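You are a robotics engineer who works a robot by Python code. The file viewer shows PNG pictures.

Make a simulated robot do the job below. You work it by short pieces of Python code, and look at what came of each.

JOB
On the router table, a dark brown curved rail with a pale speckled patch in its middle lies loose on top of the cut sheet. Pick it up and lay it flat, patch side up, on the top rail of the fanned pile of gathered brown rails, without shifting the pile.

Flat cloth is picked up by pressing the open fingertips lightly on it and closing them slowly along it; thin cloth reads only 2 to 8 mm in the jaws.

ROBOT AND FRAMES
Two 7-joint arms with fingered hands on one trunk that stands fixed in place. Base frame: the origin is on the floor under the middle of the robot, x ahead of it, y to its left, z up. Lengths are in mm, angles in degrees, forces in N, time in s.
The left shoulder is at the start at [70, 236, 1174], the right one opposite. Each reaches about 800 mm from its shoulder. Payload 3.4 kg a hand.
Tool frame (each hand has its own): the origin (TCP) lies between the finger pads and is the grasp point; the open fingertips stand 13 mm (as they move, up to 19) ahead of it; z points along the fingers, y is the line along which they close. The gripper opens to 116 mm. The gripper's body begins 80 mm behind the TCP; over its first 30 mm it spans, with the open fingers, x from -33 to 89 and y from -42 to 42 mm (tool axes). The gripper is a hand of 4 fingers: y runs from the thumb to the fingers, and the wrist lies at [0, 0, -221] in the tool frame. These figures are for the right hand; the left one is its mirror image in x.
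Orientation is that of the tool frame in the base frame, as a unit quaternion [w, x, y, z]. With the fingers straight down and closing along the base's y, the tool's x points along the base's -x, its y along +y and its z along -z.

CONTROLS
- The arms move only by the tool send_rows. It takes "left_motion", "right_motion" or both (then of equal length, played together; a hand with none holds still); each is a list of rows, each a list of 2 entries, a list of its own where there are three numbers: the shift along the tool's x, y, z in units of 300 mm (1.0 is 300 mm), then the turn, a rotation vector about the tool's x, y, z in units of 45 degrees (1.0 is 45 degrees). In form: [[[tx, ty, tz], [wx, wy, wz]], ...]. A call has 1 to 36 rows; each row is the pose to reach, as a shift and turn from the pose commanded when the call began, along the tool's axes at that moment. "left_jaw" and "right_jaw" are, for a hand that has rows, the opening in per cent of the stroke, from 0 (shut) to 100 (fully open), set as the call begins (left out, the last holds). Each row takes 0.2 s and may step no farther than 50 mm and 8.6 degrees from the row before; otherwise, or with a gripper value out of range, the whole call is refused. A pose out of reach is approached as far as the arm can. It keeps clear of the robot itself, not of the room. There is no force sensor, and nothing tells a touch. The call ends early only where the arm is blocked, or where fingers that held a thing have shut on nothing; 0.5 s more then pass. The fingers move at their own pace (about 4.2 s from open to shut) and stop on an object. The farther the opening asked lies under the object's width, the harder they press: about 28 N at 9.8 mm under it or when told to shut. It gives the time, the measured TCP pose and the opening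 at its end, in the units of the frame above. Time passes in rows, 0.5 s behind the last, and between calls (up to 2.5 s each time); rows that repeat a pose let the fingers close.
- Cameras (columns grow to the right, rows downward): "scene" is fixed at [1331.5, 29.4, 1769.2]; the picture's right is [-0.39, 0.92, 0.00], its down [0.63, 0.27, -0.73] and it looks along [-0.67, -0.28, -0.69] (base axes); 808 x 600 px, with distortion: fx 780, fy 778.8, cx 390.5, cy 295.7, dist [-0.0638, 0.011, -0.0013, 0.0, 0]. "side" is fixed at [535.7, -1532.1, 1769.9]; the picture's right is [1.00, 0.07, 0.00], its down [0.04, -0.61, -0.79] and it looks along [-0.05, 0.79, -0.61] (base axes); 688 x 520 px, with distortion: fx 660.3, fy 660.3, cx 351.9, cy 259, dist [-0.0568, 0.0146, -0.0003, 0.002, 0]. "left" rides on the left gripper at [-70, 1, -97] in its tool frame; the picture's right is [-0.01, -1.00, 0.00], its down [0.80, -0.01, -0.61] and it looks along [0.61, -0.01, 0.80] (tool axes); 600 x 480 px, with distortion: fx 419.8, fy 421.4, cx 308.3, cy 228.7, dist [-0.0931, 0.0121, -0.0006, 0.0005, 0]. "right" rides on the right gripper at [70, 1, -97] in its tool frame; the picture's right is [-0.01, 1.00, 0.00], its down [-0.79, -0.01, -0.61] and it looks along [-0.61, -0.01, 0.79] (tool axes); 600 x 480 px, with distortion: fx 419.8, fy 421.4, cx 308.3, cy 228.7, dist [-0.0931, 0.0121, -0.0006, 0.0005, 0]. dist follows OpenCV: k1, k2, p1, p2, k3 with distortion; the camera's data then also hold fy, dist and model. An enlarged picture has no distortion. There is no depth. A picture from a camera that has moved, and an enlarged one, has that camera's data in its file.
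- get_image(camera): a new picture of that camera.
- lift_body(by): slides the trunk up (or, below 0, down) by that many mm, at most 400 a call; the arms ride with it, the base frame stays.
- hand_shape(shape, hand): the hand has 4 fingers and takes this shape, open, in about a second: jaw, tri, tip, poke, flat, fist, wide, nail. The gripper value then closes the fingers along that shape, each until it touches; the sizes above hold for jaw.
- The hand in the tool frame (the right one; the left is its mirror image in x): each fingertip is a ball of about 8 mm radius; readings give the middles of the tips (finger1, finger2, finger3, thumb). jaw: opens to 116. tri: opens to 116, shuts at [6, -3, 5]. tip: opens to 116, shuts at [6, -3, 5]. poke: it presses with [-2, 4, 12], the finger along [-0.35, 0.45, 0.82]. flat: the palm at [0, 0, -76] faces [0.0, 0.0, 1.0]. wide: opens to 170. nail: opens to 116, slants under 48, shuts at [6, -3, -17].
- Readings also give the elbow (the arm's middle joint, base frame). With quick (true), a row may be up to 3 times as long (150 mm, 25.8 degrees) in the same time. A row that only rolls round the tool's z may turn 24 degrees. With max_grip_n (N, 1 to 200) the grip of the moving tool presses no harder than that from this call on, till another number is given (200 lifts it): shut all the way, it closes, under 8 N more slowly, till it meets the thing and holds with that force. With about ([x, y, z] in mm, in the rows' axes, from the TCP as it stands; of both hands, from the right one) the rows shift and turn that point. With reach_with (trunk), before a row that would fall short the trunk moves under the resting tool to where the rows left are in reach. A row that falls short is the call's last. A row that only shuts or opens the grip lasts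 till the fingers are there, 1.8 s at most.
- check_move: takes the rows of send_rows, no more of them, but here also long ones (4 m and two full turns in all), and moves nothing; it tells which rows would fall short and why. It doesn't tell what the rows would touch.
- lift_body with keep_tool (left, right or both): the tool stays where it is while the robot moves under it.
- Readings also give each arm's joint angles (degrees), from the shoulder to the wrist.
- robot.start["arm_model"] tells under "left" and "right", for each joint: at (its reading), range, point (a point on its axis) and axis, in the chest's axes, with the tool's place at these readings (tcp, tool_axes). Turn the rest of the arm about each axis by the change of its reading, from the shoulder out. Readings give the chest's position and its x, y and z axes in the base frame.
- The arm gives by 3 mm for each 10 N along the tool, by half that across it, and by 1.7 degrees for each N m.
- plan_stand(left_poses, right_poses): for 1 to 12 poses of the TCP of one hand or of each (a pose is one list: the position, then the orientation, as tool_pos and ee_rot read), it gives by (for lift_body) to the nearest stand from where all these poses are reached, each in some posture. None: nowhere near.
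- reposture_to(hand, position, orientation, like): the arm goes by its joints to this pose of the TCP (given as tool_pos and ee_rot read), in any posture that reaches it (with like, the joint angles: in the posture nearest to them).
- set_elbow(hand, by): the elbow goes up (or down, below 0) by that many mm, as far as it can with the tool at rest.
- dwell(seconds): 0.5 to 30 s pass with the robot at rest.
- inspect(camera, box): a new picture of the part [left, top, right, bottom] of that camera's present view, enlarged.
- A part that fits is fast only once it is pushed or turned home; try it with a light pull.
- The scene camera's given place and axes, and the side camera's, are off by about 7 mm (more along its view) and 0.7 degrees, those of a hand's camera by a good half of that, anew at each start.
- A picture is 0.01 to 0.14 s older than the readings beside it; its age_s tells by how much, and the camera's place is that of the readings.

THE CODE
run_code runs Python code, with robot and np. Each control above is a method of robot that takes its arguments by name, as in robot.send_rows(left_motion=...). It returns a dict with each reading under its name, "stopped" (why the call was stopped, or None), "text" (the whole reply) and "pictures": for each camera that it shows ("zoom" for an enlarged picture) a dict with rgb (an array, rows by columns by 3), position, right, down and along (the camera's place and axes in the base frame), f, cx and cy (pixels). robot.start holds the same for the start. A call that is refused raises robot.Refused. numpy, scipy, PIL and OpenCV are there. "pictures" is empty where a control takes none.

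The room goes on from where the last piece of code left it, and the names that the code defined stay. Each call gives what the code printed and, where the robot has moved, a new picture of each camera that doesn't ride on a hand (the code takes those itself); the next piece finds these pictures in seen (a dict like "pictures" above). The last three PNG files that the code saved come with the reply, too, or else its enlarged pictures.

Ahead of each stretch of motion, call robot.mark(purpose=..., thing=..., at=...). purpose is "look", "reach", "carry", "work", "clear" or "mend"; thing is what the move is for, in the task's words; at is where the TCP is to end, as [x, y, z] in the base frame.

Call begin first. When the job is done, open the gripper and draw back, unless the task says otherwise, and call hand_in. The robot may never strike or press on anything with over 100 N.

Request:
begin()

```text
The code runs in /workdir/runs/start0.
time_s: 0.0
left_tool_pos: [469.6, -72.2, 1163.4]
left_ee_rot: [-0.001, -0.001, 1.0, 0.0]
left_width: 115.9
left_shape: jaw
left_fingertips: [[-19.2, 66.2, 4.8], [19.6, 65.1, 5.1], [18.7, -66.2, 4.7], [-19.6, -66.3, 5.2]]
left_joint angles: [115.0, -6.9, -84.6, 52.2, -71.2, 106.5, -26.9]
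left_elbow: [313.8, 176.2, 1289.4]
right_tool_pos: [349.2, -393.7, 1000.0]
right_ee_rot: [-0.001, 0.0, 1.0, 0.001]
right_width: 115.9
right_shape: jaw
right_fingertips: [[19.0, 66.5, 5.4], [-18.6, 65.7, 5.4], [-18.7, -65.8, 4.7], [18.7, -65.2, 5.0]]
right_joint angles: [16.4, 115.8, -19.0, 124.1, -69.7, 75.7, 113.6]
right_elbow: [62.3, -486.2, 1288.4]
trunk travel left (down, up): [-681.0, 259.0]
chest position: [2.7, -1.4, 1173.7]
chest axes: [[1.0, 0.0004, -0.0023], [-0.0004, 1.0, 0.0018], [0.0023, -0.0018, 1.0]]
at 0 s; pictures: scene, side
```

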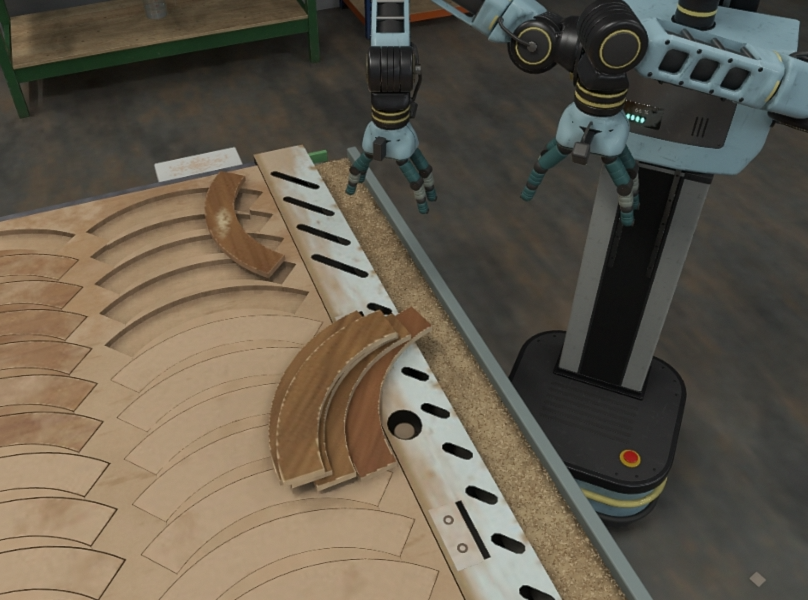

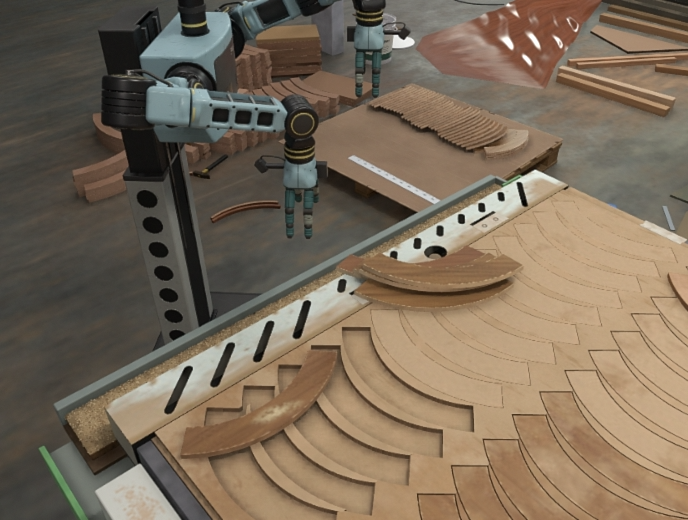

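```python
from PIL import Image
import json
print(robot.start.keys())
for k,v in robot.start['pictures'].items():
    print(k,{a:b for a,b in v.items() if a!='rgb'})
print(robot.start['arm_model'])
Z={}
def zoom(name,cam,box):
    r=robot.inspect(camera=cam,box=box)
    p=r['pictures']['zoom']; Z[name]=p
    Image.fromarray(p['rgb']).save(name+'.png')
    print(name,p['rgb'].shape,{a:b for a,b in p.items() if a!='rgb'})
    return p
zoom('sc_rail','scene',[170,155,330,295])
zoom('sc_pile','scene',[240,290,460,510])
```

```text
dict_keys(['stopped', 'text', 'time_s', 'left_tool_pos', 'left_ee_rot', 'left_width', 'left_shape', 'left_fingertips', 'left_joint angles', 'left_elbow', 'right_tool_pos', 'right_ee_rot', 'right_width', 'right_shape', 'right_fingertips', 'right_joint angles', 'right_elbow', 'trunk travel left (down, up)', 'chest position', 'chest axes', 'pictures', 'arm_model'])
scene {'position': array([1331.5,   29.4, 1769.2]), 'right': array([-0.3875,  0.9219,  0.    ]), 'down': array([ 0.6337,  0.2664, -0.7263]), 'along': array([-0.6695, -0.2815, -0.6874]), 'f': 780.0, 'cx': 390.5, 'cy': 295.7, 'fy': 778.8, 'dist': array([-0.0638,  0.011 , -0.0013,  0.    ,  0.    ]), 'model': 'radial', 'age_s': 0.129}
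right {'position': array([ 280.4, -394.2, 1098.1]), 'right': array([7.5e-03, 1.0e+00, 1.0e-04]), 'down': array([ 0.7959, -0.0061,  0.6053]), 'along': array([ 0.6053, -0.0045, -0.796 ]), 'f': 419.8, 'cx': 308.3, 'cy': 228.7, 'fy': 421.4, 'dist': array([-0.0931,  0.0121, -0.0006,  0.0005,  0.    ]), 'model': 'radial', 'age_s': 0.132}
left {'position': array([ 538.4,  -72.6, 1260.9]), 'right': array([ 0.0109, -0.9999, -0.0027]), 'down': array([-0.7948, -0.0103,  0.6069]), 'along': array([-0.6069, -0.0044, -0.7948]), 'f': 419.8, 'cx': 308.3, 'cy': 228.7, 'fy': 421.4, 'dist': array([-0.0931,  0.0121, -0.0006,  0.0005,  0.    ]), 'model': 'radial', 'age_s': 0.124}
side {'position': array([  535.7, -1532.1,  1769.9]), 'right': array([0.9979, 0.065 , 0.    ]), 'down': array([ 0.0396, -0.6077, -0.7932]), 'along': array([-0.0515,  0.7915, -0.6089]), 'f': 660.3, 'cx': 351.9, 'cy': 259.0, 'fy': 660.3, 'dist': array([-0.0568,  0.0146, -0.0003,  0.002 ,  0.    ]), 'model': 'radial', 'age_s': 0.109}
{'left': {'at': [115.0, -6.94, -84.59, 52.16, -71.16, 106.48, -26.91], 'range': [[-66.0, 170.0], [-23.0, 147.0], [-147.0, 147.0], [2.0, 144.0], [-164.0, 164.0], [-115.0, 115.0], [-172.0, 172.0]], 'point': [[67.3, 171.3, -0.1], [67.3, 238.2, -0.2], [141.1, 228.4, 34.4], [308.9, 177.1, 116.2], [374.0, 108.8, 153.0], [463.5, -67.4, 212.3], [463.7, -67.6, 157.3]], 'axis': [[0.0, -1.0, 0.0018], [-0.4246, 0.0017, 0.9054], [-0.8987, 0.12, -0.4217], [0.4124, -0.0953, -0.906], [-0.4338, 0.854, -0.2873], [0.8914, 0.4533, 0.0017], [-0.0032, 0.0026, 1.0]], 'slides': [False, False, False, False, False, False, False], 'tcp': [464.2, -68.0, -9.1], 'tool_axes': [[-1.0, -0.0007, -0.0032], [-0.0007, 1.0, -0.0026], [0.0032, -0.0026, -1.0]]}, 'right': {'at': [16.38, 115.76, -19.04, 124.09, -69.74, 75.68, 113.57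], 'range': [[-66.0, 170.0], [-23.0, 147.0], [-147.0, 147.0], [2.0, 144.0], [-164.0, 164.0], [-115.0, 115.0], [-172.0, 172.0]], 'point': [[67.3, -167.0, 0.5], [67.3, -233.9, 0.7], [57.2, -307.8, 35.0], [61.9, -484.1, 114.7], [161.3, -470.2, 100.6], [344.7, -390.3, 50.0], [344.9, -390.5, -5.0]], 'axis': [[0.0, -1.0, 0.0018], [-0.9588, -0.0005, -0.2841], [-0.1235, -0.8998, 0.4184], [0.0709, 0.4125, 0.9082], [0.8889, 0.387, -0.2452], [-0.4, 0.9165, -0.0038], [0.0035, -0.0026, -1.0]], 'slides': [False, False, False, False, False, False, False], 'tcp': [345.5, -390.9, -171.4], 'tool_axes': [[-1.0, -0.0001, -0.0035], [-0.0001, 1.0, -0.0026], [0.0035, -0.0026, -1.0]]}}
sc_rail (603, 808, 3) {'position': array([1331.5,   29.4, 1769.2]), 'right': array([-0.3875,  0.9219,  0.    ]), 'down': array([ 0.6337,  0.2664, -0.7263]), 'along': array([-0.6695, -0.2815, -0.6874]), 'f': 3330.8, 'cx': 1007.1, 'cy': 605.3, 'age_s': 0.129}
sc_pile (603, 808, 3) {'position': array([1331.5,   29.4, 1769.2]), 'right': array([-0.3875,  0.9219,  0.    ]), 'down': array([ 0.6337,  0.2664, -0.7263]), 'along': array([-0.6695, -0.2815, -0.6874]), 'f': 2116.4, 'cx': 514.8, 'cy': 15.3, 'age_s': 0.129}
at 0 s; pictures: sc_rail.png, sc_pile.png
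```

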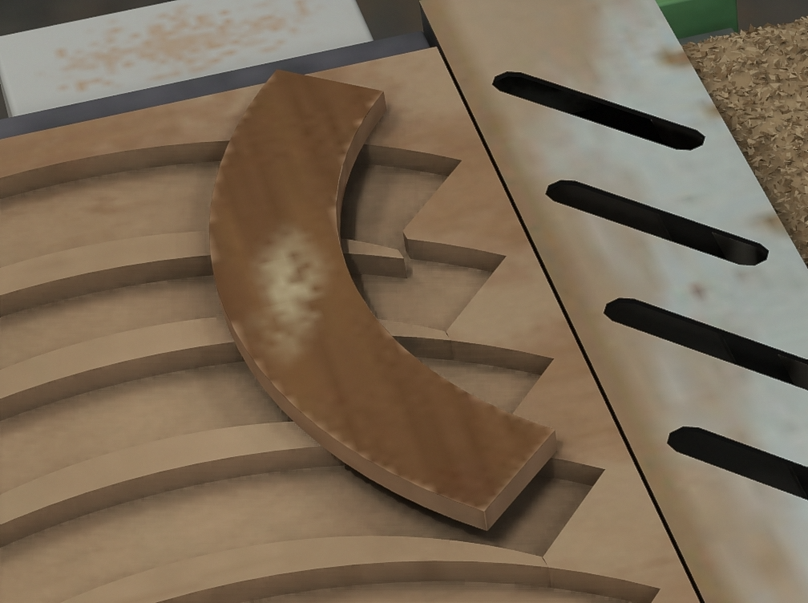

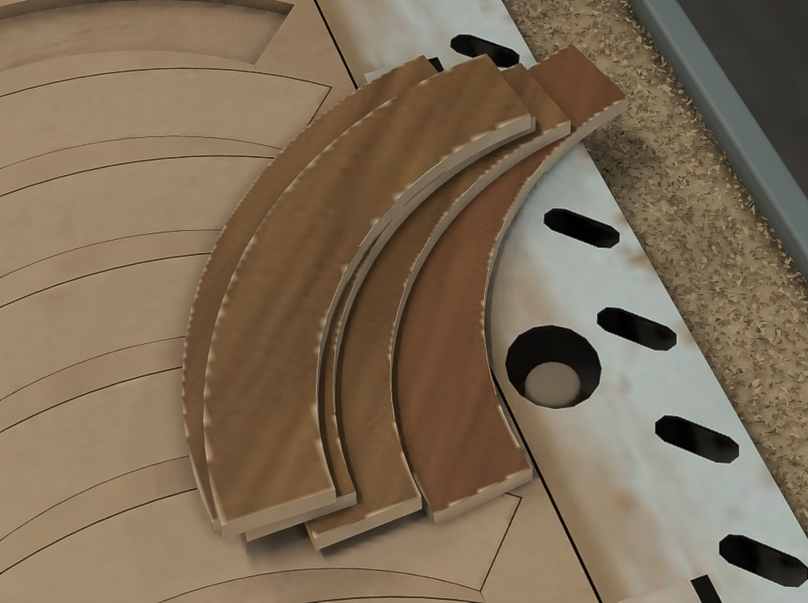

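```python
zoom('sd_rail','side',[170,335,350,470])
zoom('sd_pile','side',[330,205,540,345])
p=robot.get_image(camera='right')['pictures']['right']; Z['r0']=p
Image.fromarray(p['rgb']).save('r0.png')
```

```text
sd_rail (516, 688, 3) {'position': array([  535.7, -1532.1,  1769.9]), 'right': array([0.9979, 0.065 , 0.    ]), 'down': array([ 0.0396, -0.6077, -0.7932]), 'along': array([-0.0515,  0.7915, -0.6089]), 'f': 2481.7, 'cx': 693.7, 'cy': -286.1, 'age_s': 0.109}
sd_pile (516, 688, 3) {'position': array([  535.7, -1532.1,  1769.9]), 'right': array([0.9979, 0.065 , 0.    ]), 'down': array([ 0.0396, -0.6077, -0.7932]), 'along': array([-0.0515,  0.7915, -0.6089]), 'f': 2155.0, 'cx': 71.6, 'cy': 205.3, 'age_s': 0.109}
at 0 s; pictures: sd_rail.png, sd_pile.png, r0.png
```

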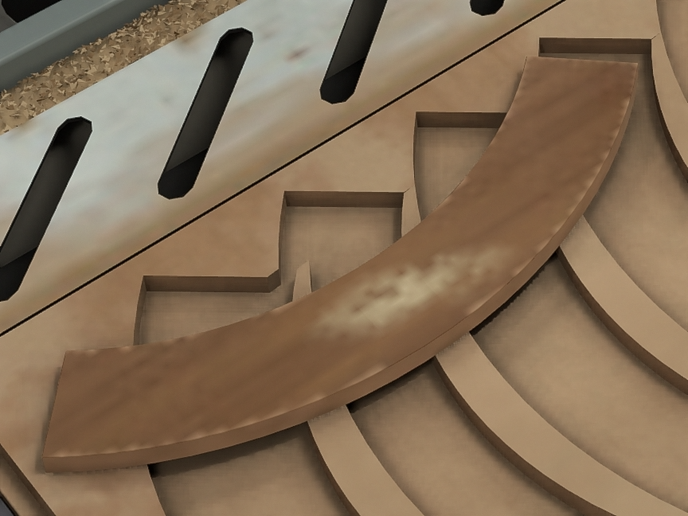

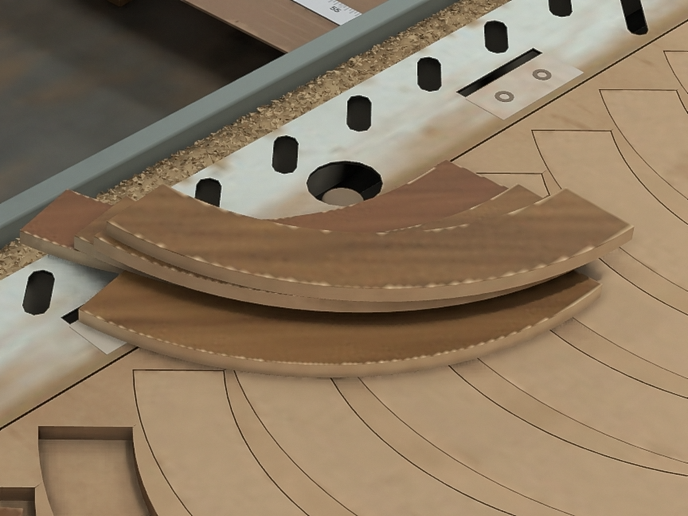

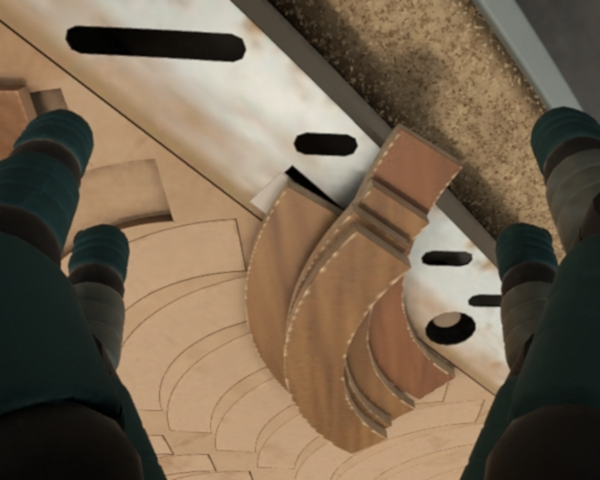

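```python
import cv2
def ray(p,uv):
    u,v=uv
    fy=p.get('fy',p['f'])
    if 'dist' in p:
        K=np.array([[p['f'],0,p['cx']],[0,fy,p['cy']],[0,0,1]])
        x,y=cv2.undistortPoints(np.array([[[u,v]]],float),K,np.array(p['dist'],float))[0,0]
    else:
        x,y=(u-p['cx'])/p['f'],(v-p['cy'])/fy
    d=x*np.array(p['right'])+y*np.array(p['down'])+np.array(p['along'])
    return np.array(p['position'],float),d/np.linalg.norm(d)
def proj(p,X):
    X=np.atleast_2d(X)-p['position']
    c=np.stack([X@p['right'],X@p['down'],X@p['along']],1)
    fy=p.get('fy',p['f'])
    K=np.array([[p['f'],0,p['cx']],[0,fy,p['cy']],[0,0,1]])
    return cv2.projectPoints(c,np.zeros(3),np.zeros(3),K,np.array(p.get('dist',np.zeros(5)),float))[0][:,0]
def tri(*obs):
    A=np.zeros((3,3));b=np.zeros(3);R=[]
    for p,uv in obs:
        o,d=ray(Z[p] if isinstance(p,str) else p,uv);M=np.eye(3)-np.outer(d,d);A+=M;b+=M@o;R.append((o,M))
    X=np.linalg.solve(A,b)
    return X,[np.linalg.norm(M@(X-o)) for o,M in R]
def onz(p,uv,z):
    o,d=ray(Z[p] if isinstance(p,str) else p,uv);return o+d*(z-o[2])/d[2]
np.set_printoptions(precision=1,suppress=True)
for a,b in [((277,70),(43,457)),((384,92),(66,351)),((555,431),(527,57)),((486,511),(636,63))]:
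    print('rail',tri(('sc_rail',a),('sd_rail',b)))
for a,b,c in [((487,55),(105,221),(355,231)),((533,116),(163,184),(410,265)),((334,489),(565,189),(385,438)),((221,522),(634,227),(352,453))]:
    print('pile',tri(('sc_pile',a),('sd_pile',b)),tri(('sc_pile',a),('sd_pile',b),('r0',c)))
# sheet corners of pockets
for a,b in [((461,160),(144,277)),((505,256),(284,191)),((553,359),(416,112)),((604,469),(540,38))]:
    print('sheet',tri(('sc_rail',a),('sd_rail',b)))
```

```text
rail (array([ 187.4, -854.7,  809.9]), [np.float64(6.995963142114008), np.float64(6.995963142114043)])
rail (array([ 182.5, -795.3,  809.7]), [np.float64(6.515412158237761), np.float64(6.515412158237584)])
rail (array([ 380.6, -590.5,  812.5]), [np.float64(5.30918476680531), np.float64(5.309184766805272)])
rail (array([ 439.5, -592.2,  813.4]), [np.float64(5.302077184562425), np.float64(5.302077184562557)])
pile (array([ 479.8, -349.5,  850.1]), [np.float64(3.0694759551878166), np.float64(3.069475955187995)]) (array([ 477.3, -354. ,  847.9]), [np.float64(5.227597197601925), np.float64(5.514051932134654), np.float64(6.966851647125929)])
pile (array([ 518.1, -303.4,  850.2]), [np.float64(3.831745520891057), np.float64(3.8317455208910283)]) (array([ 515.2, -307. ,  846.5]), [np.float64(5.299286893274704), np.float64(6.436346365794869), np.float64(6.908197068749713)])
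pile (array([ 801.9, -295.7,  853. ]), [np.float64(3.3925925242378816), np.float64(3.392592524237534)]) (array([ 800.8, -298.3,  850.7]), [np.float64(4.576225288518673), np.float64(4.168080038627415), np.float64(4.332428141417845)])
pile (array([ 843.1, -338.9,  855. ]), [np.float64(4.058826802033993), np.float64(4.058826802034135)]) (array([ 841.8, -339.7,  851.6]), [np.float64(4.280133997833232), np.float64(5.240363082354366), np.float64(3.5055351902421044)])
sheet (array([ 205.3, -739.9,  798.9]), [np.float64(6.527370879658222), np.float64(6.527370879658313)])
sheet (array([ 264.9, -681.5,  800.1]), [np.float64(5.678730349476449), np.float64(5.6787303494765355)])
sheet (array([ 324.5, -623.2,  800.8]), [np.float64(5.431131787215446), np.float64(5.4311317872153575)])
sheet (array([ 384.3, -565.2,  801.9]), [np.float64(5.303685035090849), np.float64(5.3036850350909255)])
at 0 s; pictures: none, as the robot has not moved
```

```python
zoom('sc_rh','scene',[330,125,460,225])
zoom('sd_rh','side',[245,165,360,250])
zoom('sc_lh','scene',[510,130,650,235])
```

```text
sc_rh (603, 808, 3) {'position': array([1331.5,   29.4, 1769.2]), 'right': array([-0.4,  0.9,  0. ]), 'down': array([ 0.6,  0.3, -0.7]), 'along': array([-0.7, -0.3, -0.7]), 'f': 4672.8, 'cx': 376.8, 'cy': 1027.1, 'age_s': 0.129}
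sd_rh (516, 688, 3) {'position': array([  535.7, -1532.1,  1769.9]), 'right': array([1. , 0.1, 0. ]), 'down': array([ 0. , -0.6, -0.8]), 'along': array([-0.1,  0.8, -0.6]), 'f': 3936.0, 'cx': 639.4, 'cy': 565.7, 'age_s': 0.109}
sc_lh (603, 808, 3) {'position': array([1331.5,   29.4, 1769.2]), 'right': array([-0.4,  0.9,  0. ]), 'down': array([ 0.6,  0.3, -0.7]), 'along': array([-0.7, -0.3, -0.7]), 'f': 4415.9, 'cx': -676.5, 'cy': 947.2, 'age_s': 0.129}
at 0 s; pictures: sc_rh.png, sd_rh.png, sc_lh.png
```

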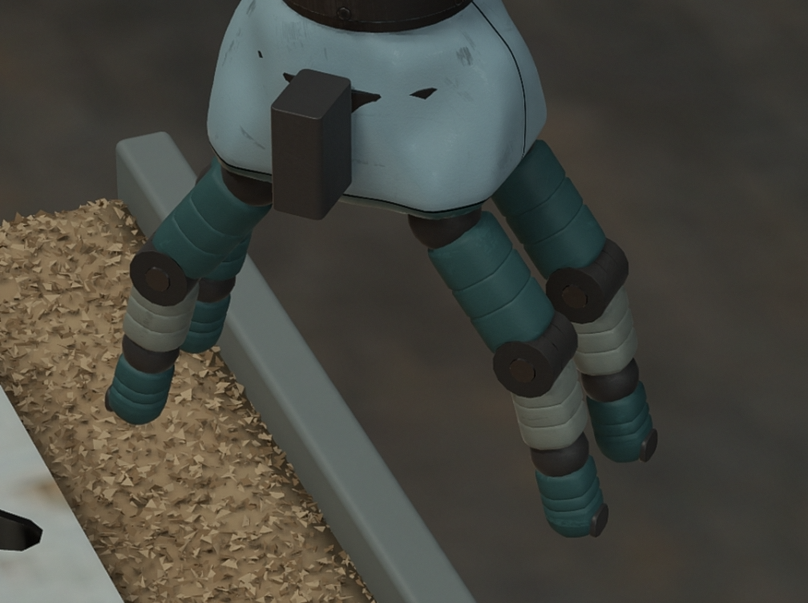

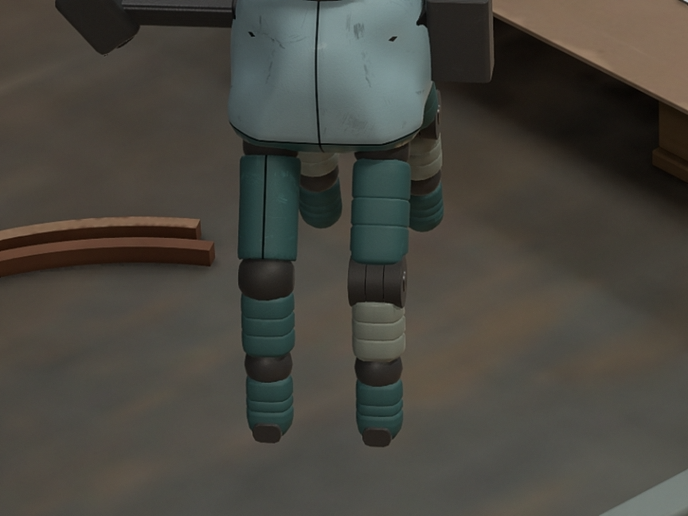

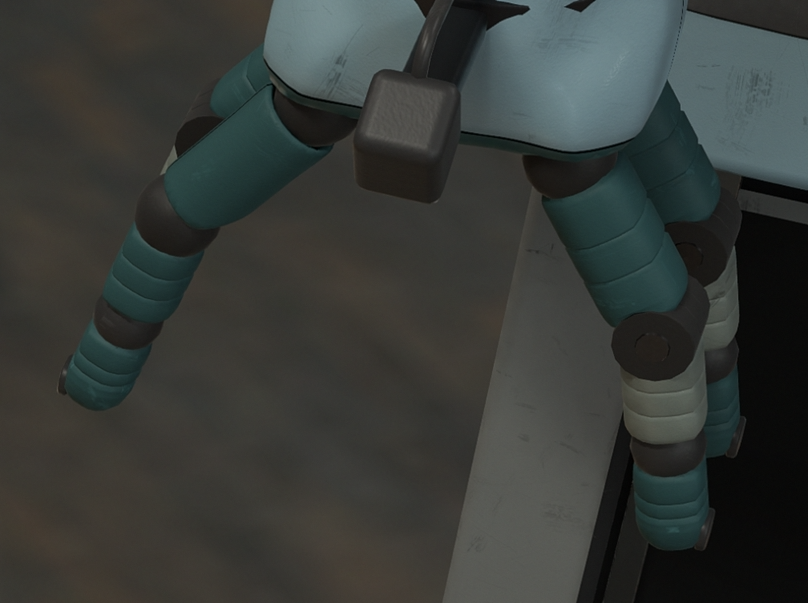

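```python
zoom('sd_lh','side',[310,25,425,110])
zoom('r0_pile','right',[220,100,520,470])
zoom('r0_left','right',[0,0,320,260])
```

```text
sd_lh (516, 688, 3) {'position': array([  535.7, -1532.1,  1769.9]), 'right': array([1. , 0.1, 0. ]), 'down': array([ 0. , -0.6, -0.8]), 'along': array([-0.1,  0.8, -0.6]), 'f': 3921.8, 'cx': 251.8, 'cy': 1401.4, 'age_s': 0.109}
r0_pile (479, 600, 3) {'position': array([ 280.4, -394.2, 1098.1]), 'right': array([0., 1., 0.]), 'down': array([ 0.8, -0. ,  0.6]), 'along': array([ 0.6, -0. , -0.8]), 'f': 519.0, 'cx': 218.0, 'cy': 163.5, 'age_s': 0.132}
r0_left (479, 600, 3) {'position': array([ 280.4, -394.2, 1098.1]), 'right': array([0., 1., 0.]), 'down': array([ 0.8, -0. ,  0.6]), 'along': array([ 0.6, -0. , -0.8]), 'f': 716.6, 'cx': 576.0, 'cy': 422.1, 'age_s': 0.132}
at 0 s; pictures: sd_lh.png, r0_pile.png, r0_left.png
```

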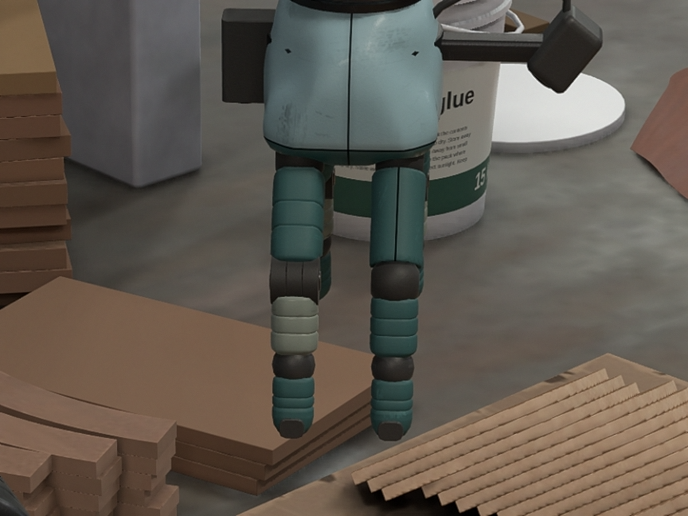

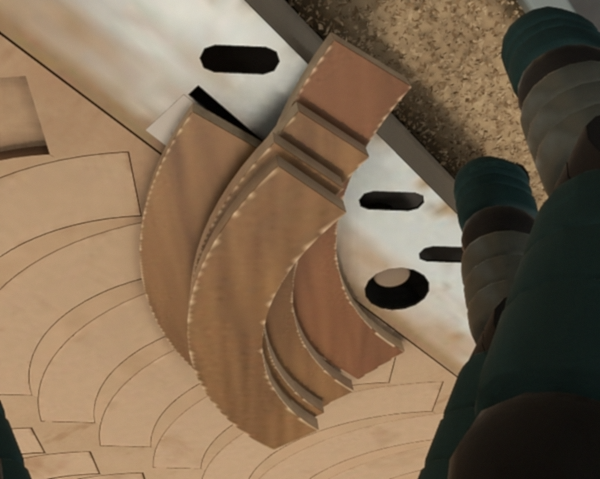

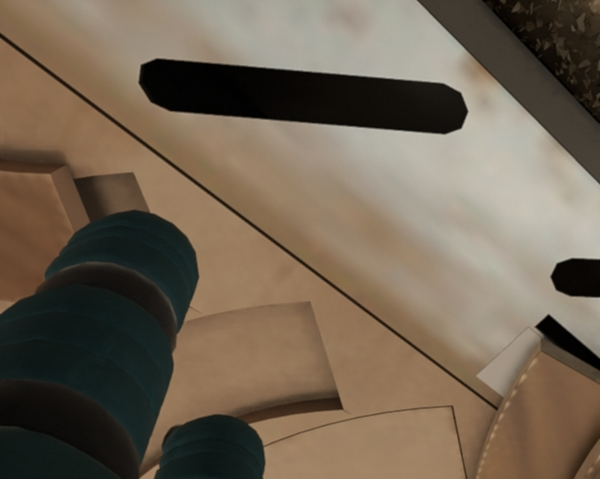

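```python
from scipy.spatial.transform import Rotation as Rot
from scipy.optimize import least_squares
def Rq(q): return Rot.from_quat([q[1],q[2],q[3],q[0]])
def qR(R):
    q=R.as_quat(); return [q[3],q[0],q[1],q[2]]
S=robot.start
def tips(S,h): return np.array(S[h+'_tool_pos'])+Rq(S[h+'_ee_rot']).apply(np.array(S[h+'_fingertips']))
tr,tl=tips(S,'right'),tips(S,'left');print(tr,tl)
known=[('sc_rh',(624,434),tr[0]),('sc_rh',(573,508),tr[1]),('sc_rh',(135,396),tr[2]),('sc_rh',(197,325),tr[3]),
('sd_rh',(320,206),tr[0]),('sd_rh',(422,210),tr[1]),('sd_rh',(380,421),tr[2]),('sd_rh',(270,417),tr[3]),
('sc_lh',(98,377),tl[3]),('sc_lh',(671,515),tl[0]),('sd_lh',(293,415),tl[2]),('sd_lh',(392,418),tl[3])]
ties={
'rAo':('rail',[('sc_rail',(277,70)),('sd_rail',(43,457))]),
'rAi':('rail',[('sc_rail',(384,92)),('sd_rail',(66,351))]),
'rBi':('rail',[('sc_rail',(555,431)),('sd_rail',(527,57)),('r0_left',(50,174))]),
'rBo':('rail',[('sc_rail',(486,511)),('sd_rail',(636,63))]),
'pAo':('pile',[('sc_pile',(487,55)),('sd_pile',(105,221)),('r0_pile',(276,165))]),
'pAi':('pile',[('sc_pile',(533,116)),('sd_pile',(163,184)),('r0_pile',(344,211))]),
'pBi':('pile',[('sc_pile',(334,489)),('sd_pile',(565,189)),('r0_pile',(317,430))]),
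'pBo':('pile',[('sc_pile',(221,522)),('sd_pile',(634,227)),('r0_pile',(274,449))]),
's1':('sheet',[('sc_rail',(461,160)),('sd_rail',(144,277))]),
's2':('sheet',[('sc_rail',(505,256)),('sd_rail',(284,191))]),
's3':('sheet',[('sc_rail',(553,359)),('sd_rail',(416,112))]),
's4':('sheet',[('sc_rail',(604,469)),('sd_rail',(540,38)),('r0_left',(133,173))]),
's5':('sheet',[('sc_pile',(294,3)),('sd_pile',(39,426)),('r0_left',(310,302))]),
's6':('sheet',[('sc_pile',(332,87)),('sd_pile',(133,370)),('r0_left',(453,406))]),
'q1':('red',[('sc_pile',(572,44)),('sd_pile',(21,231)),('r0_pile',(331,38))]),
'q2':('red',[('sc_pile',(626,98)),('sd_pile',(70,190)),('r0_pile',(411,88))]),
'q3':('red',[('sc_pile',(532,467)),('sd_pile',(446,160)),('r0_pile',(403,350))]),
}
camid=lambda n:{'sc':0,'sd':1}.get(n[:2],2)
def corr(n,c):
    p=Z[n] if isinstance(n,str) else n
    B=np.stack([p['right'],p['down'],p['along']],1)
    U,_,Vt=np.linalg.svd(B);B=U@Vt
    B2=B@Rot.from_rotvec(np.radians(c[3:])).as_matrix()
    q=dict(p);q['position']=p['position']+B@c[:3];q['right'],q['down'],q['along']=B2.T
    return q
def ba():
    names=list(ties);lv=sorted({t[0] for t in ties.values()})
    X0=np.array([tri(*ties[n][1])[0] for n in names])
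    x0=np.r_[np.zeros(18),[np.mean([X0[i,2] for i,n in enumerate(names) if ties[n][0]==l]) for l in lv],X0[:,:2].ravel()]
    def unpack(x):
        C=x[:18].reshape(3,6);zs=dict(zip(lv,x[18:18+len(lv)]));xy=x[18+len(lv):].reshape(-1,2)
        return C,zs,{n:np.r_[xy[i],zs[ties[n][0]]] for i,n in enumerate(names)}
    def res(x):
        C,zs,P=unpack(x);r=[];cc={}
        def e(n,uv,X,s):
            if n not in cc: cc[n]=corr(n,C[camid(n)])
            p=cc[n];d=(X-p['position'])@p['along']
            return (proj(p,X)[0]-uv)*d/p['f']/s
        for n,uv,X in known:r+=list(e(n,uv,X,1.0))
        for k in names:
            for n,uv in ties[k][1]:r+=list(e(n,uv,P[k],0.6))
        r+=list((C/np.array([[4,4,7,.4,.4,.4]]*2+[[2.3,2.3,3,.25,.25,.25]])).ravel())
        return np.array(r)
    s=least_squares(res,x0)
    sd=np.sqrt(np.diag(np.linalg.inv(s.jac.T@s.jac)))
    print('rms',np.sqrt(np.mean(s.fun**2)),'max',abs(s.fun).max(),'sd',sd[18:26])
    return unpack(s.x)
C,zs,P=ba()
np.set_printoptions(precision=2)
print(C,zs)
for k,v in P.items():print(k,v)
```

```text
[[ 330.2 -327.2  994.8]
 [ 367.8 -328.   994.7]
 [ 367.9 -459.5  995.1]
 [ 330.5 -458.9  994.9]] [[ 488.7   -6.  1158.6]
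 [ 449.9   -7.1 1158.3]
 [ 451.  -138.4 1158.7]
 [ 489.3 -138.5 1158.2]]
rms 0.7272002085391858 max 2.3590882660498482 sd [0.7 0.9 0.8 0.8 1.2 1.2 1.2 1.2]
[[-0.42  1.74  4.91  0.15 -0.36 -0.46]
 [-2.65  0.49 -1.1  -0.22 -0.33  0.26]
 [ 2.01  1.03  6.14  0.32 -0.3   0.13]] {'pile': np.float64(846.0470619814588), 'rail': np.float64(809.8662425865657), 'red': np.float64(809.9905001501612), 'sheet': np.float64(798.7991534543482)}
rAo [ 183.72 -866.41  809.87]
rAi [ 178.52 -807.16  809.87]
rBi [ 374.15 -601.39  809.87]
rBo [ 433.19 -602.33  809.87]
pAo [ 472.21 -359.9   846.05]
pAi [ 510.12 -313.87  846.05]
pBi [ 794.22 -302.94  846.05]
pBo [ 835.49 -344.21  846.05]
s1 [ 200.81 -751.71  798.8 ]
s2 [ 259.62 -692.94  798.8 ]
s3 [ 318.71 -634.24  798.8 ]
s4 [ 377.67 -575.71  798.8 ]
s5 [ 436.57 -517.07  798.8 ]
s6 [ 495.8  -458.47  798.8 ]
q1 [ 408.73 -328.48  809.99]
q2 [ 440.99 -277.18  809.99]
q3 [ 718.97 -224.7   809.99]
at 0 s; pictures: none, as the robot has not moved
```

```python
ZC={n:corr(n,C[camid(n)]) for n in Z}
def ortho(p,z,x0,x1,y0,y1,s=2.0):
    xs=np.arange(x0,x1,1/s);ys=np.arange(y1,y0,-1/s)
    XX,YY=np.meshgrid(xs,ys)
    uv=proj(p,np.c_[XX.ravel(),YY.ravel(),np.full(XX.size,z)]).reshape(*XX.shape,2).astype(np.float32)
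    im=cv2.remap(p['rgb'],uv[...,0],uv[...,1],cv2.INTER_CUBIC)
    f=lambda X:(int(round((X[0]-x0)*s)),int(round((y1-X[1])*s)))
    return np.ascontiguousarray(im),f
def circ(pts):
    pts=np.array(pts)[:,:2]
    A=np.c_[2*pts,np.ones(len(pts))];s=np.linalg.lstsq(A,(pts**2).sum(1),rcond=None)[0]
    r=np.sqrt(s[2]+s[0]**2+s[1]**2);return s[:2],r,np.linalg.norm(pts-s[:2],axis=1)-r
zr,zp,zsheet=zs['rail'],zs['pile'],zs['sheet']
ro=[onz(ZC['sc_rail'],u,zr) for u in [(277,70),(228,142),(210,230),(222,305),(256,365),(305,417),(400,476),(486,511)]]
ri=[onz(ZC['sc_rail'],u,zr) for u in [(384,92),(337,208),(349,270),(392,336),(450,380),(555,431)]]+[onz(ZC['sd_rail'],u,zr) for u in [(135,345),(294,300),(402,237),(503,115)]]
print(circ(ro),circ(ri))
po=[onz(ZC['sc_pile'],u,zp) for u in [(487,55),(384,105),(290,185),(225,293),(205,400),(221,522)]]
pi_=[onz(ZC['sc_pile'],u,zp) for u in [(533,116),(450,155),(378,218),(326,320),(317,405),(334,489)]]
print(circ(po),circ(pi_))
a,f=ortho(ZC['sc_rail'],zr,150,480,-900,-560);b,_=ortho(ZC['sd_rail'],zr,150,480,-900,-560)
Image.fromarray(np.hstack([a,b])).save('o_rail.png')
a,f=ortho(ZC['sc_pile'],zp,400,880,-480,-200);b,_=ortho(ZC['sd_pile'],zp,400,880,-480,-200)
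Image.fromarray(np.vstack([a,b])).save('o_pile.png')
```

```text
(array([ 164.06, -598.12]), np.float64(269.1298199568901), array([-0.01,  0.38, -0.76,  0.12,  0.11,  0.49, -0.37,  0.03])) (array([ 160.86, -594.95]), np.float64(212.83156248076597), array([-0.  ,  0.21,  0.11,  0.5 , -0.67,  0.95, -0.2 , -0.1 ,  0.33,
       -1.14]))
(array([ 646.44, -151.95]), np.float64(270.0724343143864), array([ 0.05, -0.21,  0.17,  0.31, -0.54,  0.22])) (array([ 646.22, -154.36]), np.float64(209.02387764875613), array([-0.49,  0.52,  0.59, -0.67, -0.53,  0.57]))
at 0 s; pictures: o_rail.png, o_pile.png
```

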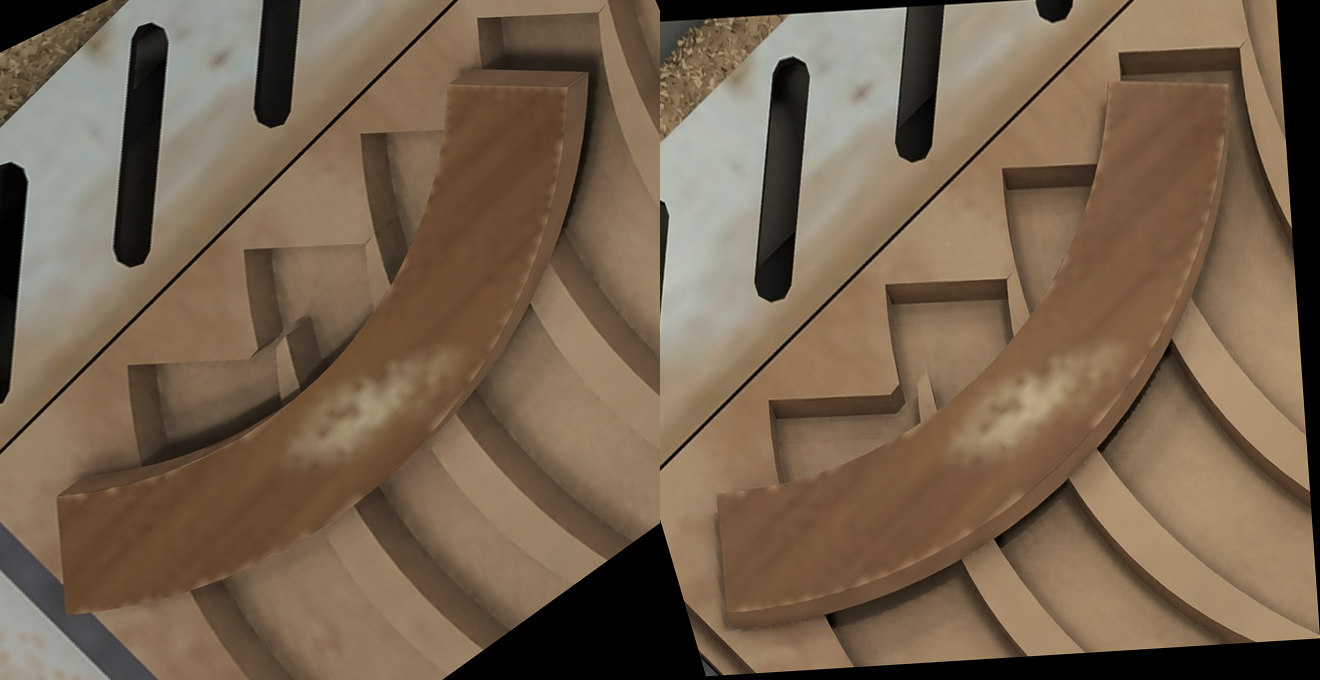

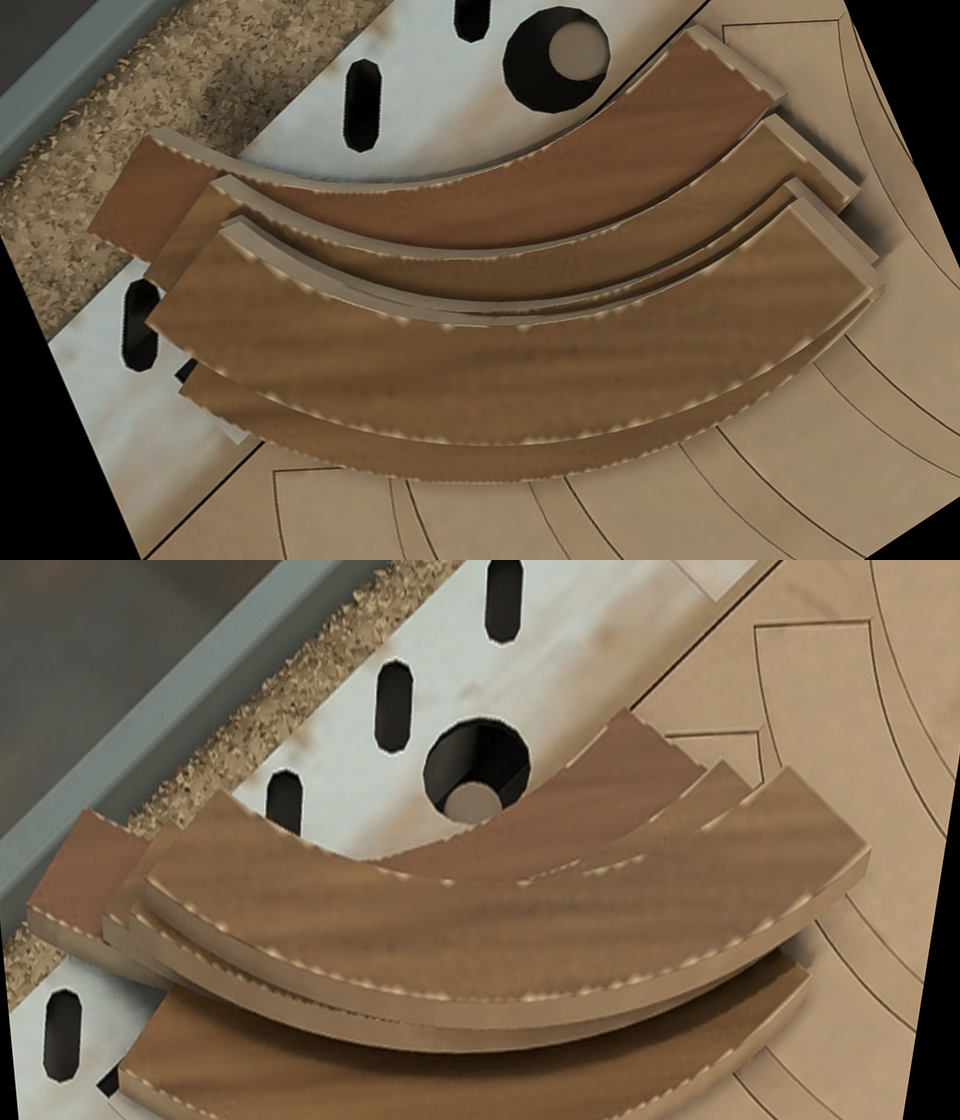

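```python
def fitc(o,i):
    o=np.array(o)[:,:2];i=np.array(i)[:,:2]
    s=least_squares(lambda c:np.r_[np.linalg.norm(o-c,axis=1)-270,np.linalg.norm(i-c,axis=1)-210.7],o.mean(0)+[-50,200]);return s.x,s.fun
cr,e1=fitc(ro,ri);cp,e2=fitc(po,pi_)
ang=lambda X,c:np.degrees(np.arctan2(X[1]-c[1],X[0]-c[0]))
ar=np.mean([ang(P[k],cr) for k in ['rAo','rAi','rBo','rBi']]);ap=np.mean([ang(P[k],cp) for k in ['pAo','pAi','pBo','pBi']])
print(cr,ar,e1.std(),cp,ap,e2.std())
R0=Rot.from_quat([0,1,0,0])
def pose(c,a,z,tr_=0,tt=0,rad=240):
    # tr_: wrist leans inward; tt: wrist leans to end A
    X=np.r_[c+rad*np.array([np.cos(np.radians(a)),np.sin(np.radians(a))]),z]
    R=Rot.from_euler('z',a+90,degrees=True)*Rot.from_euler('x',-tr_,degrees=True)*Rot.from_euler('y',-tt,degrees=True)*R0
    return X,R
sh=np.array([70.1,-235.3])
def wr(X,R): return X+R.apply([0,0,-221])
for t in [0,2,3,4,5,6,8,10]:
    X,R=pose(cr,ar,810,t)
    r=robot.plan_stand(right_poses=[list(X)+qR(R)])
    print(t,X,wr(X,R),np.linalg.norm(wr(X,R)[:2]-sh).round(1),r['text'])
for da in [0,-3,-5,-7,-9,-12]:
    X,R=pose(cp,ap+da,858,4)
    r=robot.plan_stand(right_poses=[list(X)+qR(R)])
    print(da,X,wr(X,R),np.linalg.norm(wr(X,R)[:2]-sh).round(1),r['text'])
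```

```text
[ 162.92 -596.94] -43.4220665552969 0.7407001603683536 [ 646.29 -152.24] -87.75949166942291 0.5063737347110556
0 [ 337.23 -761.91  810.  ] [ 337.23 -761.91 1031.  ] 590.5 by: None
2 [ 337.23 -761.91  810.  ] [ 331.63 -756.61 1030.87] 583.2 by: None
3 [ 337.23 -761.91  810.  ] [ 328.83 -753.96 1030.7 ] 579.6 by: None
4 [ 337.23 -761.91  810.  ] [ 326.03 -751.31 1030.46] 576.0 by: None
5 [ 337.23 -761.91  810.  ] [ 323.24 -748.67 1030.16] 572.4 by: None
6 [ 337.23 -761.91  810.  ] [ 320.45 -746.03 1029.79] 568.8 by: None
8 [ 337.23 -761.91  810.  ] [ 314.89 -740.77 1028.85] 561.6 by: None
10 [ 337.23 -761.91  810.  ] [ 309.36 -735.53 1027.64] 554.5 by: None
0 [ 655.67 -392.06  858.  ] [ 655.07 -376.65 1078.46] 601.8 by: None
-3 [ 643.11 -392.22  858.  ] [ 643.31 -376.8  1078.46] 590.4 by: None
-5 [ 634.74 -391.96  858.  ] [ 635.48 -376.56 1078.46] 582.8 by: None
-7 [ 626.38 -391.41  858.  ] [ 627.66 -376.05 1078.46] 575.0 by: None
-9 [ 618.04 -390.57  858.  ] [ 619.86 -375.26 1078.46] 567.3 by: None
-12 [ 605.61 -388.77  858.  ] [ 608.22 -373.57 1078.46] 555.6 by: None
at 0 s; pictures: scene, side
```

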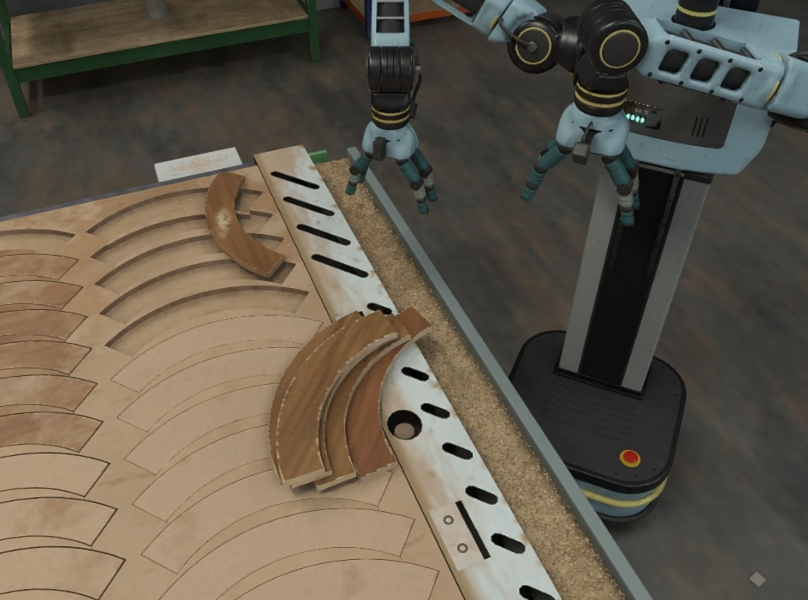

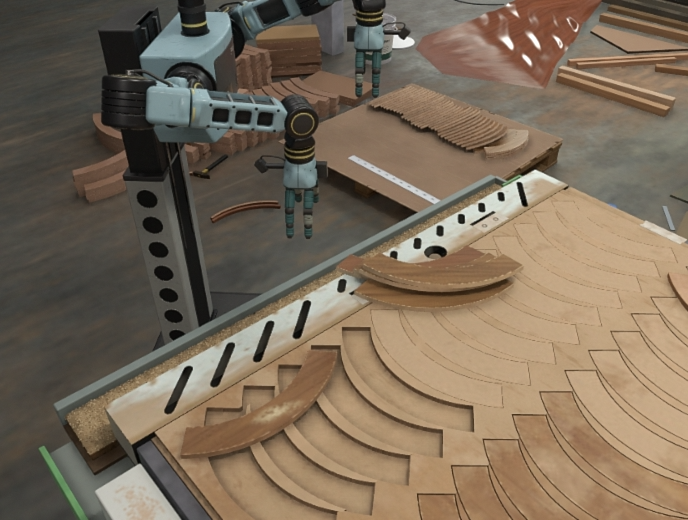

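```python
cur=robot.start
def row(X,R,X0=None,R0_=None):
    if X0 is None: X0=np.array(cur['right_tool_pos']);R0_=Rq(cur['right_ee_rot'])
    return [list(map(float,R0_.inv().apply(X-X0)/300)),list(map(float,np.degrees((R0_.inv()*R).as_rotvec())/45))]
for t in [0,4,6,10,15,20]:
    X,R=pose(cr,ar,810,t)
    r=robot.check_move(right_motion=[row(X,R)])
    print(t,np.linalg.norm(wr(X,R)[:2]-sh).round(1),r['text'],robot.plan_stand(right_poses=[list(X)+qR(R)])['text'])
for da in [0,-7,-12,-16,-20]:
    X,R=pose(cp,ap+da,858,4)
    r=robot.check_move(right_motion=[row(X,R)])
    print(da,np.linalg.norm(wr(X,R)[:2]-sh).round(1),r['text'],robot.plan_stand(right_poses=[list(X)+qR(R)])['text'])
```

```text
0 590.5 right hand would fall short: row 1 (row 1: the arm is stretched; short by 32.0 mm and 4.0 degrees; no clear posture reaches the last pose from here; it does with the tool turned by [-21.0, -22.0, 0.0] degrees about the base axes; with reach_with the robot looks for a place from which the rows are in reach)
right fingertips at the last pose, as now bent (base frame): [[276.0, -731.0, 806.0], [302.0, -703.0, 806.0], [398.0, -794.0, 807.0], [372.0, -821.0, 807.0]] by: None
4 576.0 right hand would fall short: row 1 (row 1: the arm is stretched; short by 16.0 mm and 2.0 degrees; the last pose is in reach with the trunk moved by -100.0 mm; with reach_with the robot looks for a place from which the rows are in reach)
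right fingertips at the last pose, as now bent (base frame): [[277.0, -731.0, 802.0], [303.0, -703.0, 802.0], [398.0, -794.0, 811.0], [372.0, -821.0, 811.0]] by: None
6 568.8 right hand would fall short: row 1 (row 1: the arm is stretched; short by 8.0 mm and 1.0 degrees; the last pose is in reach with the trunk moved by -50.0 mm; with reach_with the robot looks for a place from which the rows are in reach)
right fingertips at the last pose, as now bent (base frame): [[277.0, -731.0, 799.0], [303.0, -704.0, 799.0], [398.0, -794.0, 813.0], [372.0, -821.0, 813.0]] by: None
10 554.5 every row is in reach
right fingertips at the last pose, as now bent (base frame): [[278.0, -732.0, 795.0], [304.0, -704.0, 795.0], [398.0, -794.0, 818.0], [372.0, -821.0, 818.0]] by: None
15 537.0 every row is in reach
right fingertips at the last pose, as now bent (base frame): [[279.0, -733.0, 789.0], [305.0, -705.0, 789.0], [398.0, -793.0, 824.0], [371.0, -821.0, 824.0]] by: -100.0
20 519.9 every row is in reach
right fingertips at the last pose, as now bent (base frame): [[280.0, -735.0, 784.0], [307.0, -707.0, 784.0], [397.0, -792.0, 829.0], [370.0, -820.0, 829.0]] by: -100.0
0 601.8 right hand would fall short: row 1 (row 1: the arm is stretched; short by 30.0 mm and 0.0 degrees; no clear posture reaches the last pose from here; it does with the tool turned by [1.0, -30.0, 2.0] degrees about the base axes; with reach_with the robot looks for a place from which the rows are in reach)
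right fingertips at the last pose, as now bent (base frame): [[634.0, -327.0, 850.0], [672.0, -326.0, 850.0], [677.0, -458.0, 859.0], [639.0, -459.0, 859.0]] by: None
-7 575.0 every row is in reach
right fingertips at the last pose, as now bent (base frame): [[613.0, -325.0, 850.0], [651.0, -328.0, 850.0], [640.0, -459.0, 859.0], [602.0, -456.0, 859.0]] by: None
-12 555.6 every row is in reach
right fingertips at the last pose, as now bent (base frame): [[598.0, -321.0, 849.0], [635.0, -328.0, 850.0], [613.0, -457.0, 859.0], [576.0, -451.0, 859.0]] by: None
-16 539.9 every row is in reach
right fingertips at the last pose, as now bent (base frame): [[586.0, -317.0, 849.0], [623.0, -326.0, 850.0], [592.0, -454.0, 859.0], [555.0, -445.0, 859.0]] by: -100.0
-20 524.3 every row is in reach
right fingertips at the last pose, as now bent (base frame): [[575.0, -313.0, 849.0], [611.0, -324.0, 849.0], [571.0, -450.0, 859.0], [535.0, -438.0, 859.0]] by: -100.0
at 0 s; pictures: scene, side
```

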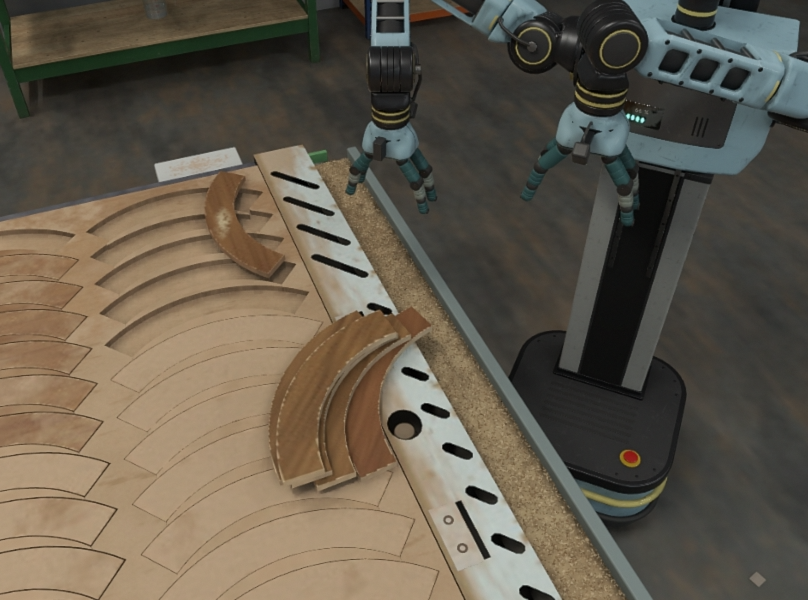

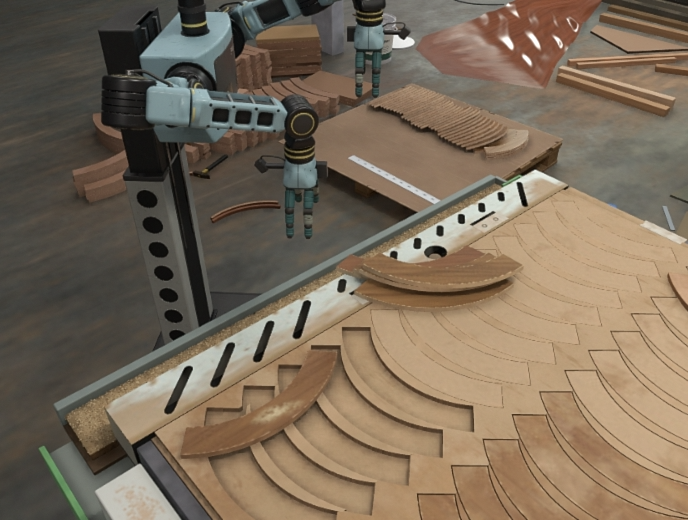

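```python
zoom('sd_mid','side',[215,365,330,451]);zoom('sc_mid','scene',[165,170,300,271])
ZC={n:corr(n,C[camid(n)]) for n in Z}
ims=[]
for n in ['sc_mid','sd_mid']:
    a,f=ortho(ZC[n],zsheet,220,440,-870,-650,3.0)
    for rr in (210.7,270):
        pts=np.array([f(cr+rr*np.array([np.cos(t),np.sin(t)])) for t in np.radians(np.linspace(ar-42.4,ar+42.4,60))])
        cv2.polylines(a,[pts.astype(np.int32)],False,(255,255,0),1)
    for x in range(220,441,20): cv2.line(a,f((x,-650)),f((x,-654)),(255,255,255),1);cv2.putText(a,str(x),f((x,-659)),0,0.35,(255,255,255))
    for y in range(-860,-650,20): cv2.line(a,f((220,y)),f((224,y)),(255,255,255),1);cv2.putText(a,str(y),f((225,y)),0,0.35,(255,255,255))
    X,R=pose(cr,ar-2,812,2,5,rad=222)
    for y,col in [(66,(0,255,0)),(38,(0,255,255))]:
        for sx in (-19,19):
            for sy in (-1,1):
                cv2.circle(a,f(X+R.apply([sx,sy*y,5])),24,col,1)
    ims.append(a)
Image.fromarray(np.hstack(ims)).save('o_sheet.png')
try: print(robot.check_move(right_motion=[row(X,R)],right_jaw=52)['text'])
except Exception as e: print(e)
```

```text
sd_mid (516, 688, 3) {'position': array([  535.7, -1532.1,  1769.9]), 'right': array([1.  , 0.07, 0.  ]), 'down': array([ 0.04, -0.61, -0.79]), 'along': array([-0.05,  0.79, -0.61]), 'f': 3897.3, 'cx': 816.6, 'cy': -626.9, 'age_s': 0.109}
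sc_mid (603, 808, 3) {'position': array([1331.5,   29.4, 1769.2]), 'right': array([-0.39,  0.92,  0.  ]), 'down': array([ 0.63,  0.27, -0.73]), 'along': array([-0.67, -0.28, -0.69]), 'f': 4613.5, 'cx': 1343.0, 'cy': 748.8, 'age_s': 0.129}
right hand would fall short: row 1 (row 1: the arm is stretched; short by 15.0 mm and 2.0 degrees; the last pose is in reach with the trunk moved by -50.0 mm; with reach_with the robot looks for a place from which the rows are in reach)
right fingertips at the last pose, as now bent (base frame): [[259.0, -721.0, 804.0], [286.0, -695.0, 808.0], [379.0, -789.0, 813.0], [352.0, -815.0, 809.0]]
at 0 s; pictures: scene, side, sd_mid.png, sc_mid.png, o_sheet.png
```

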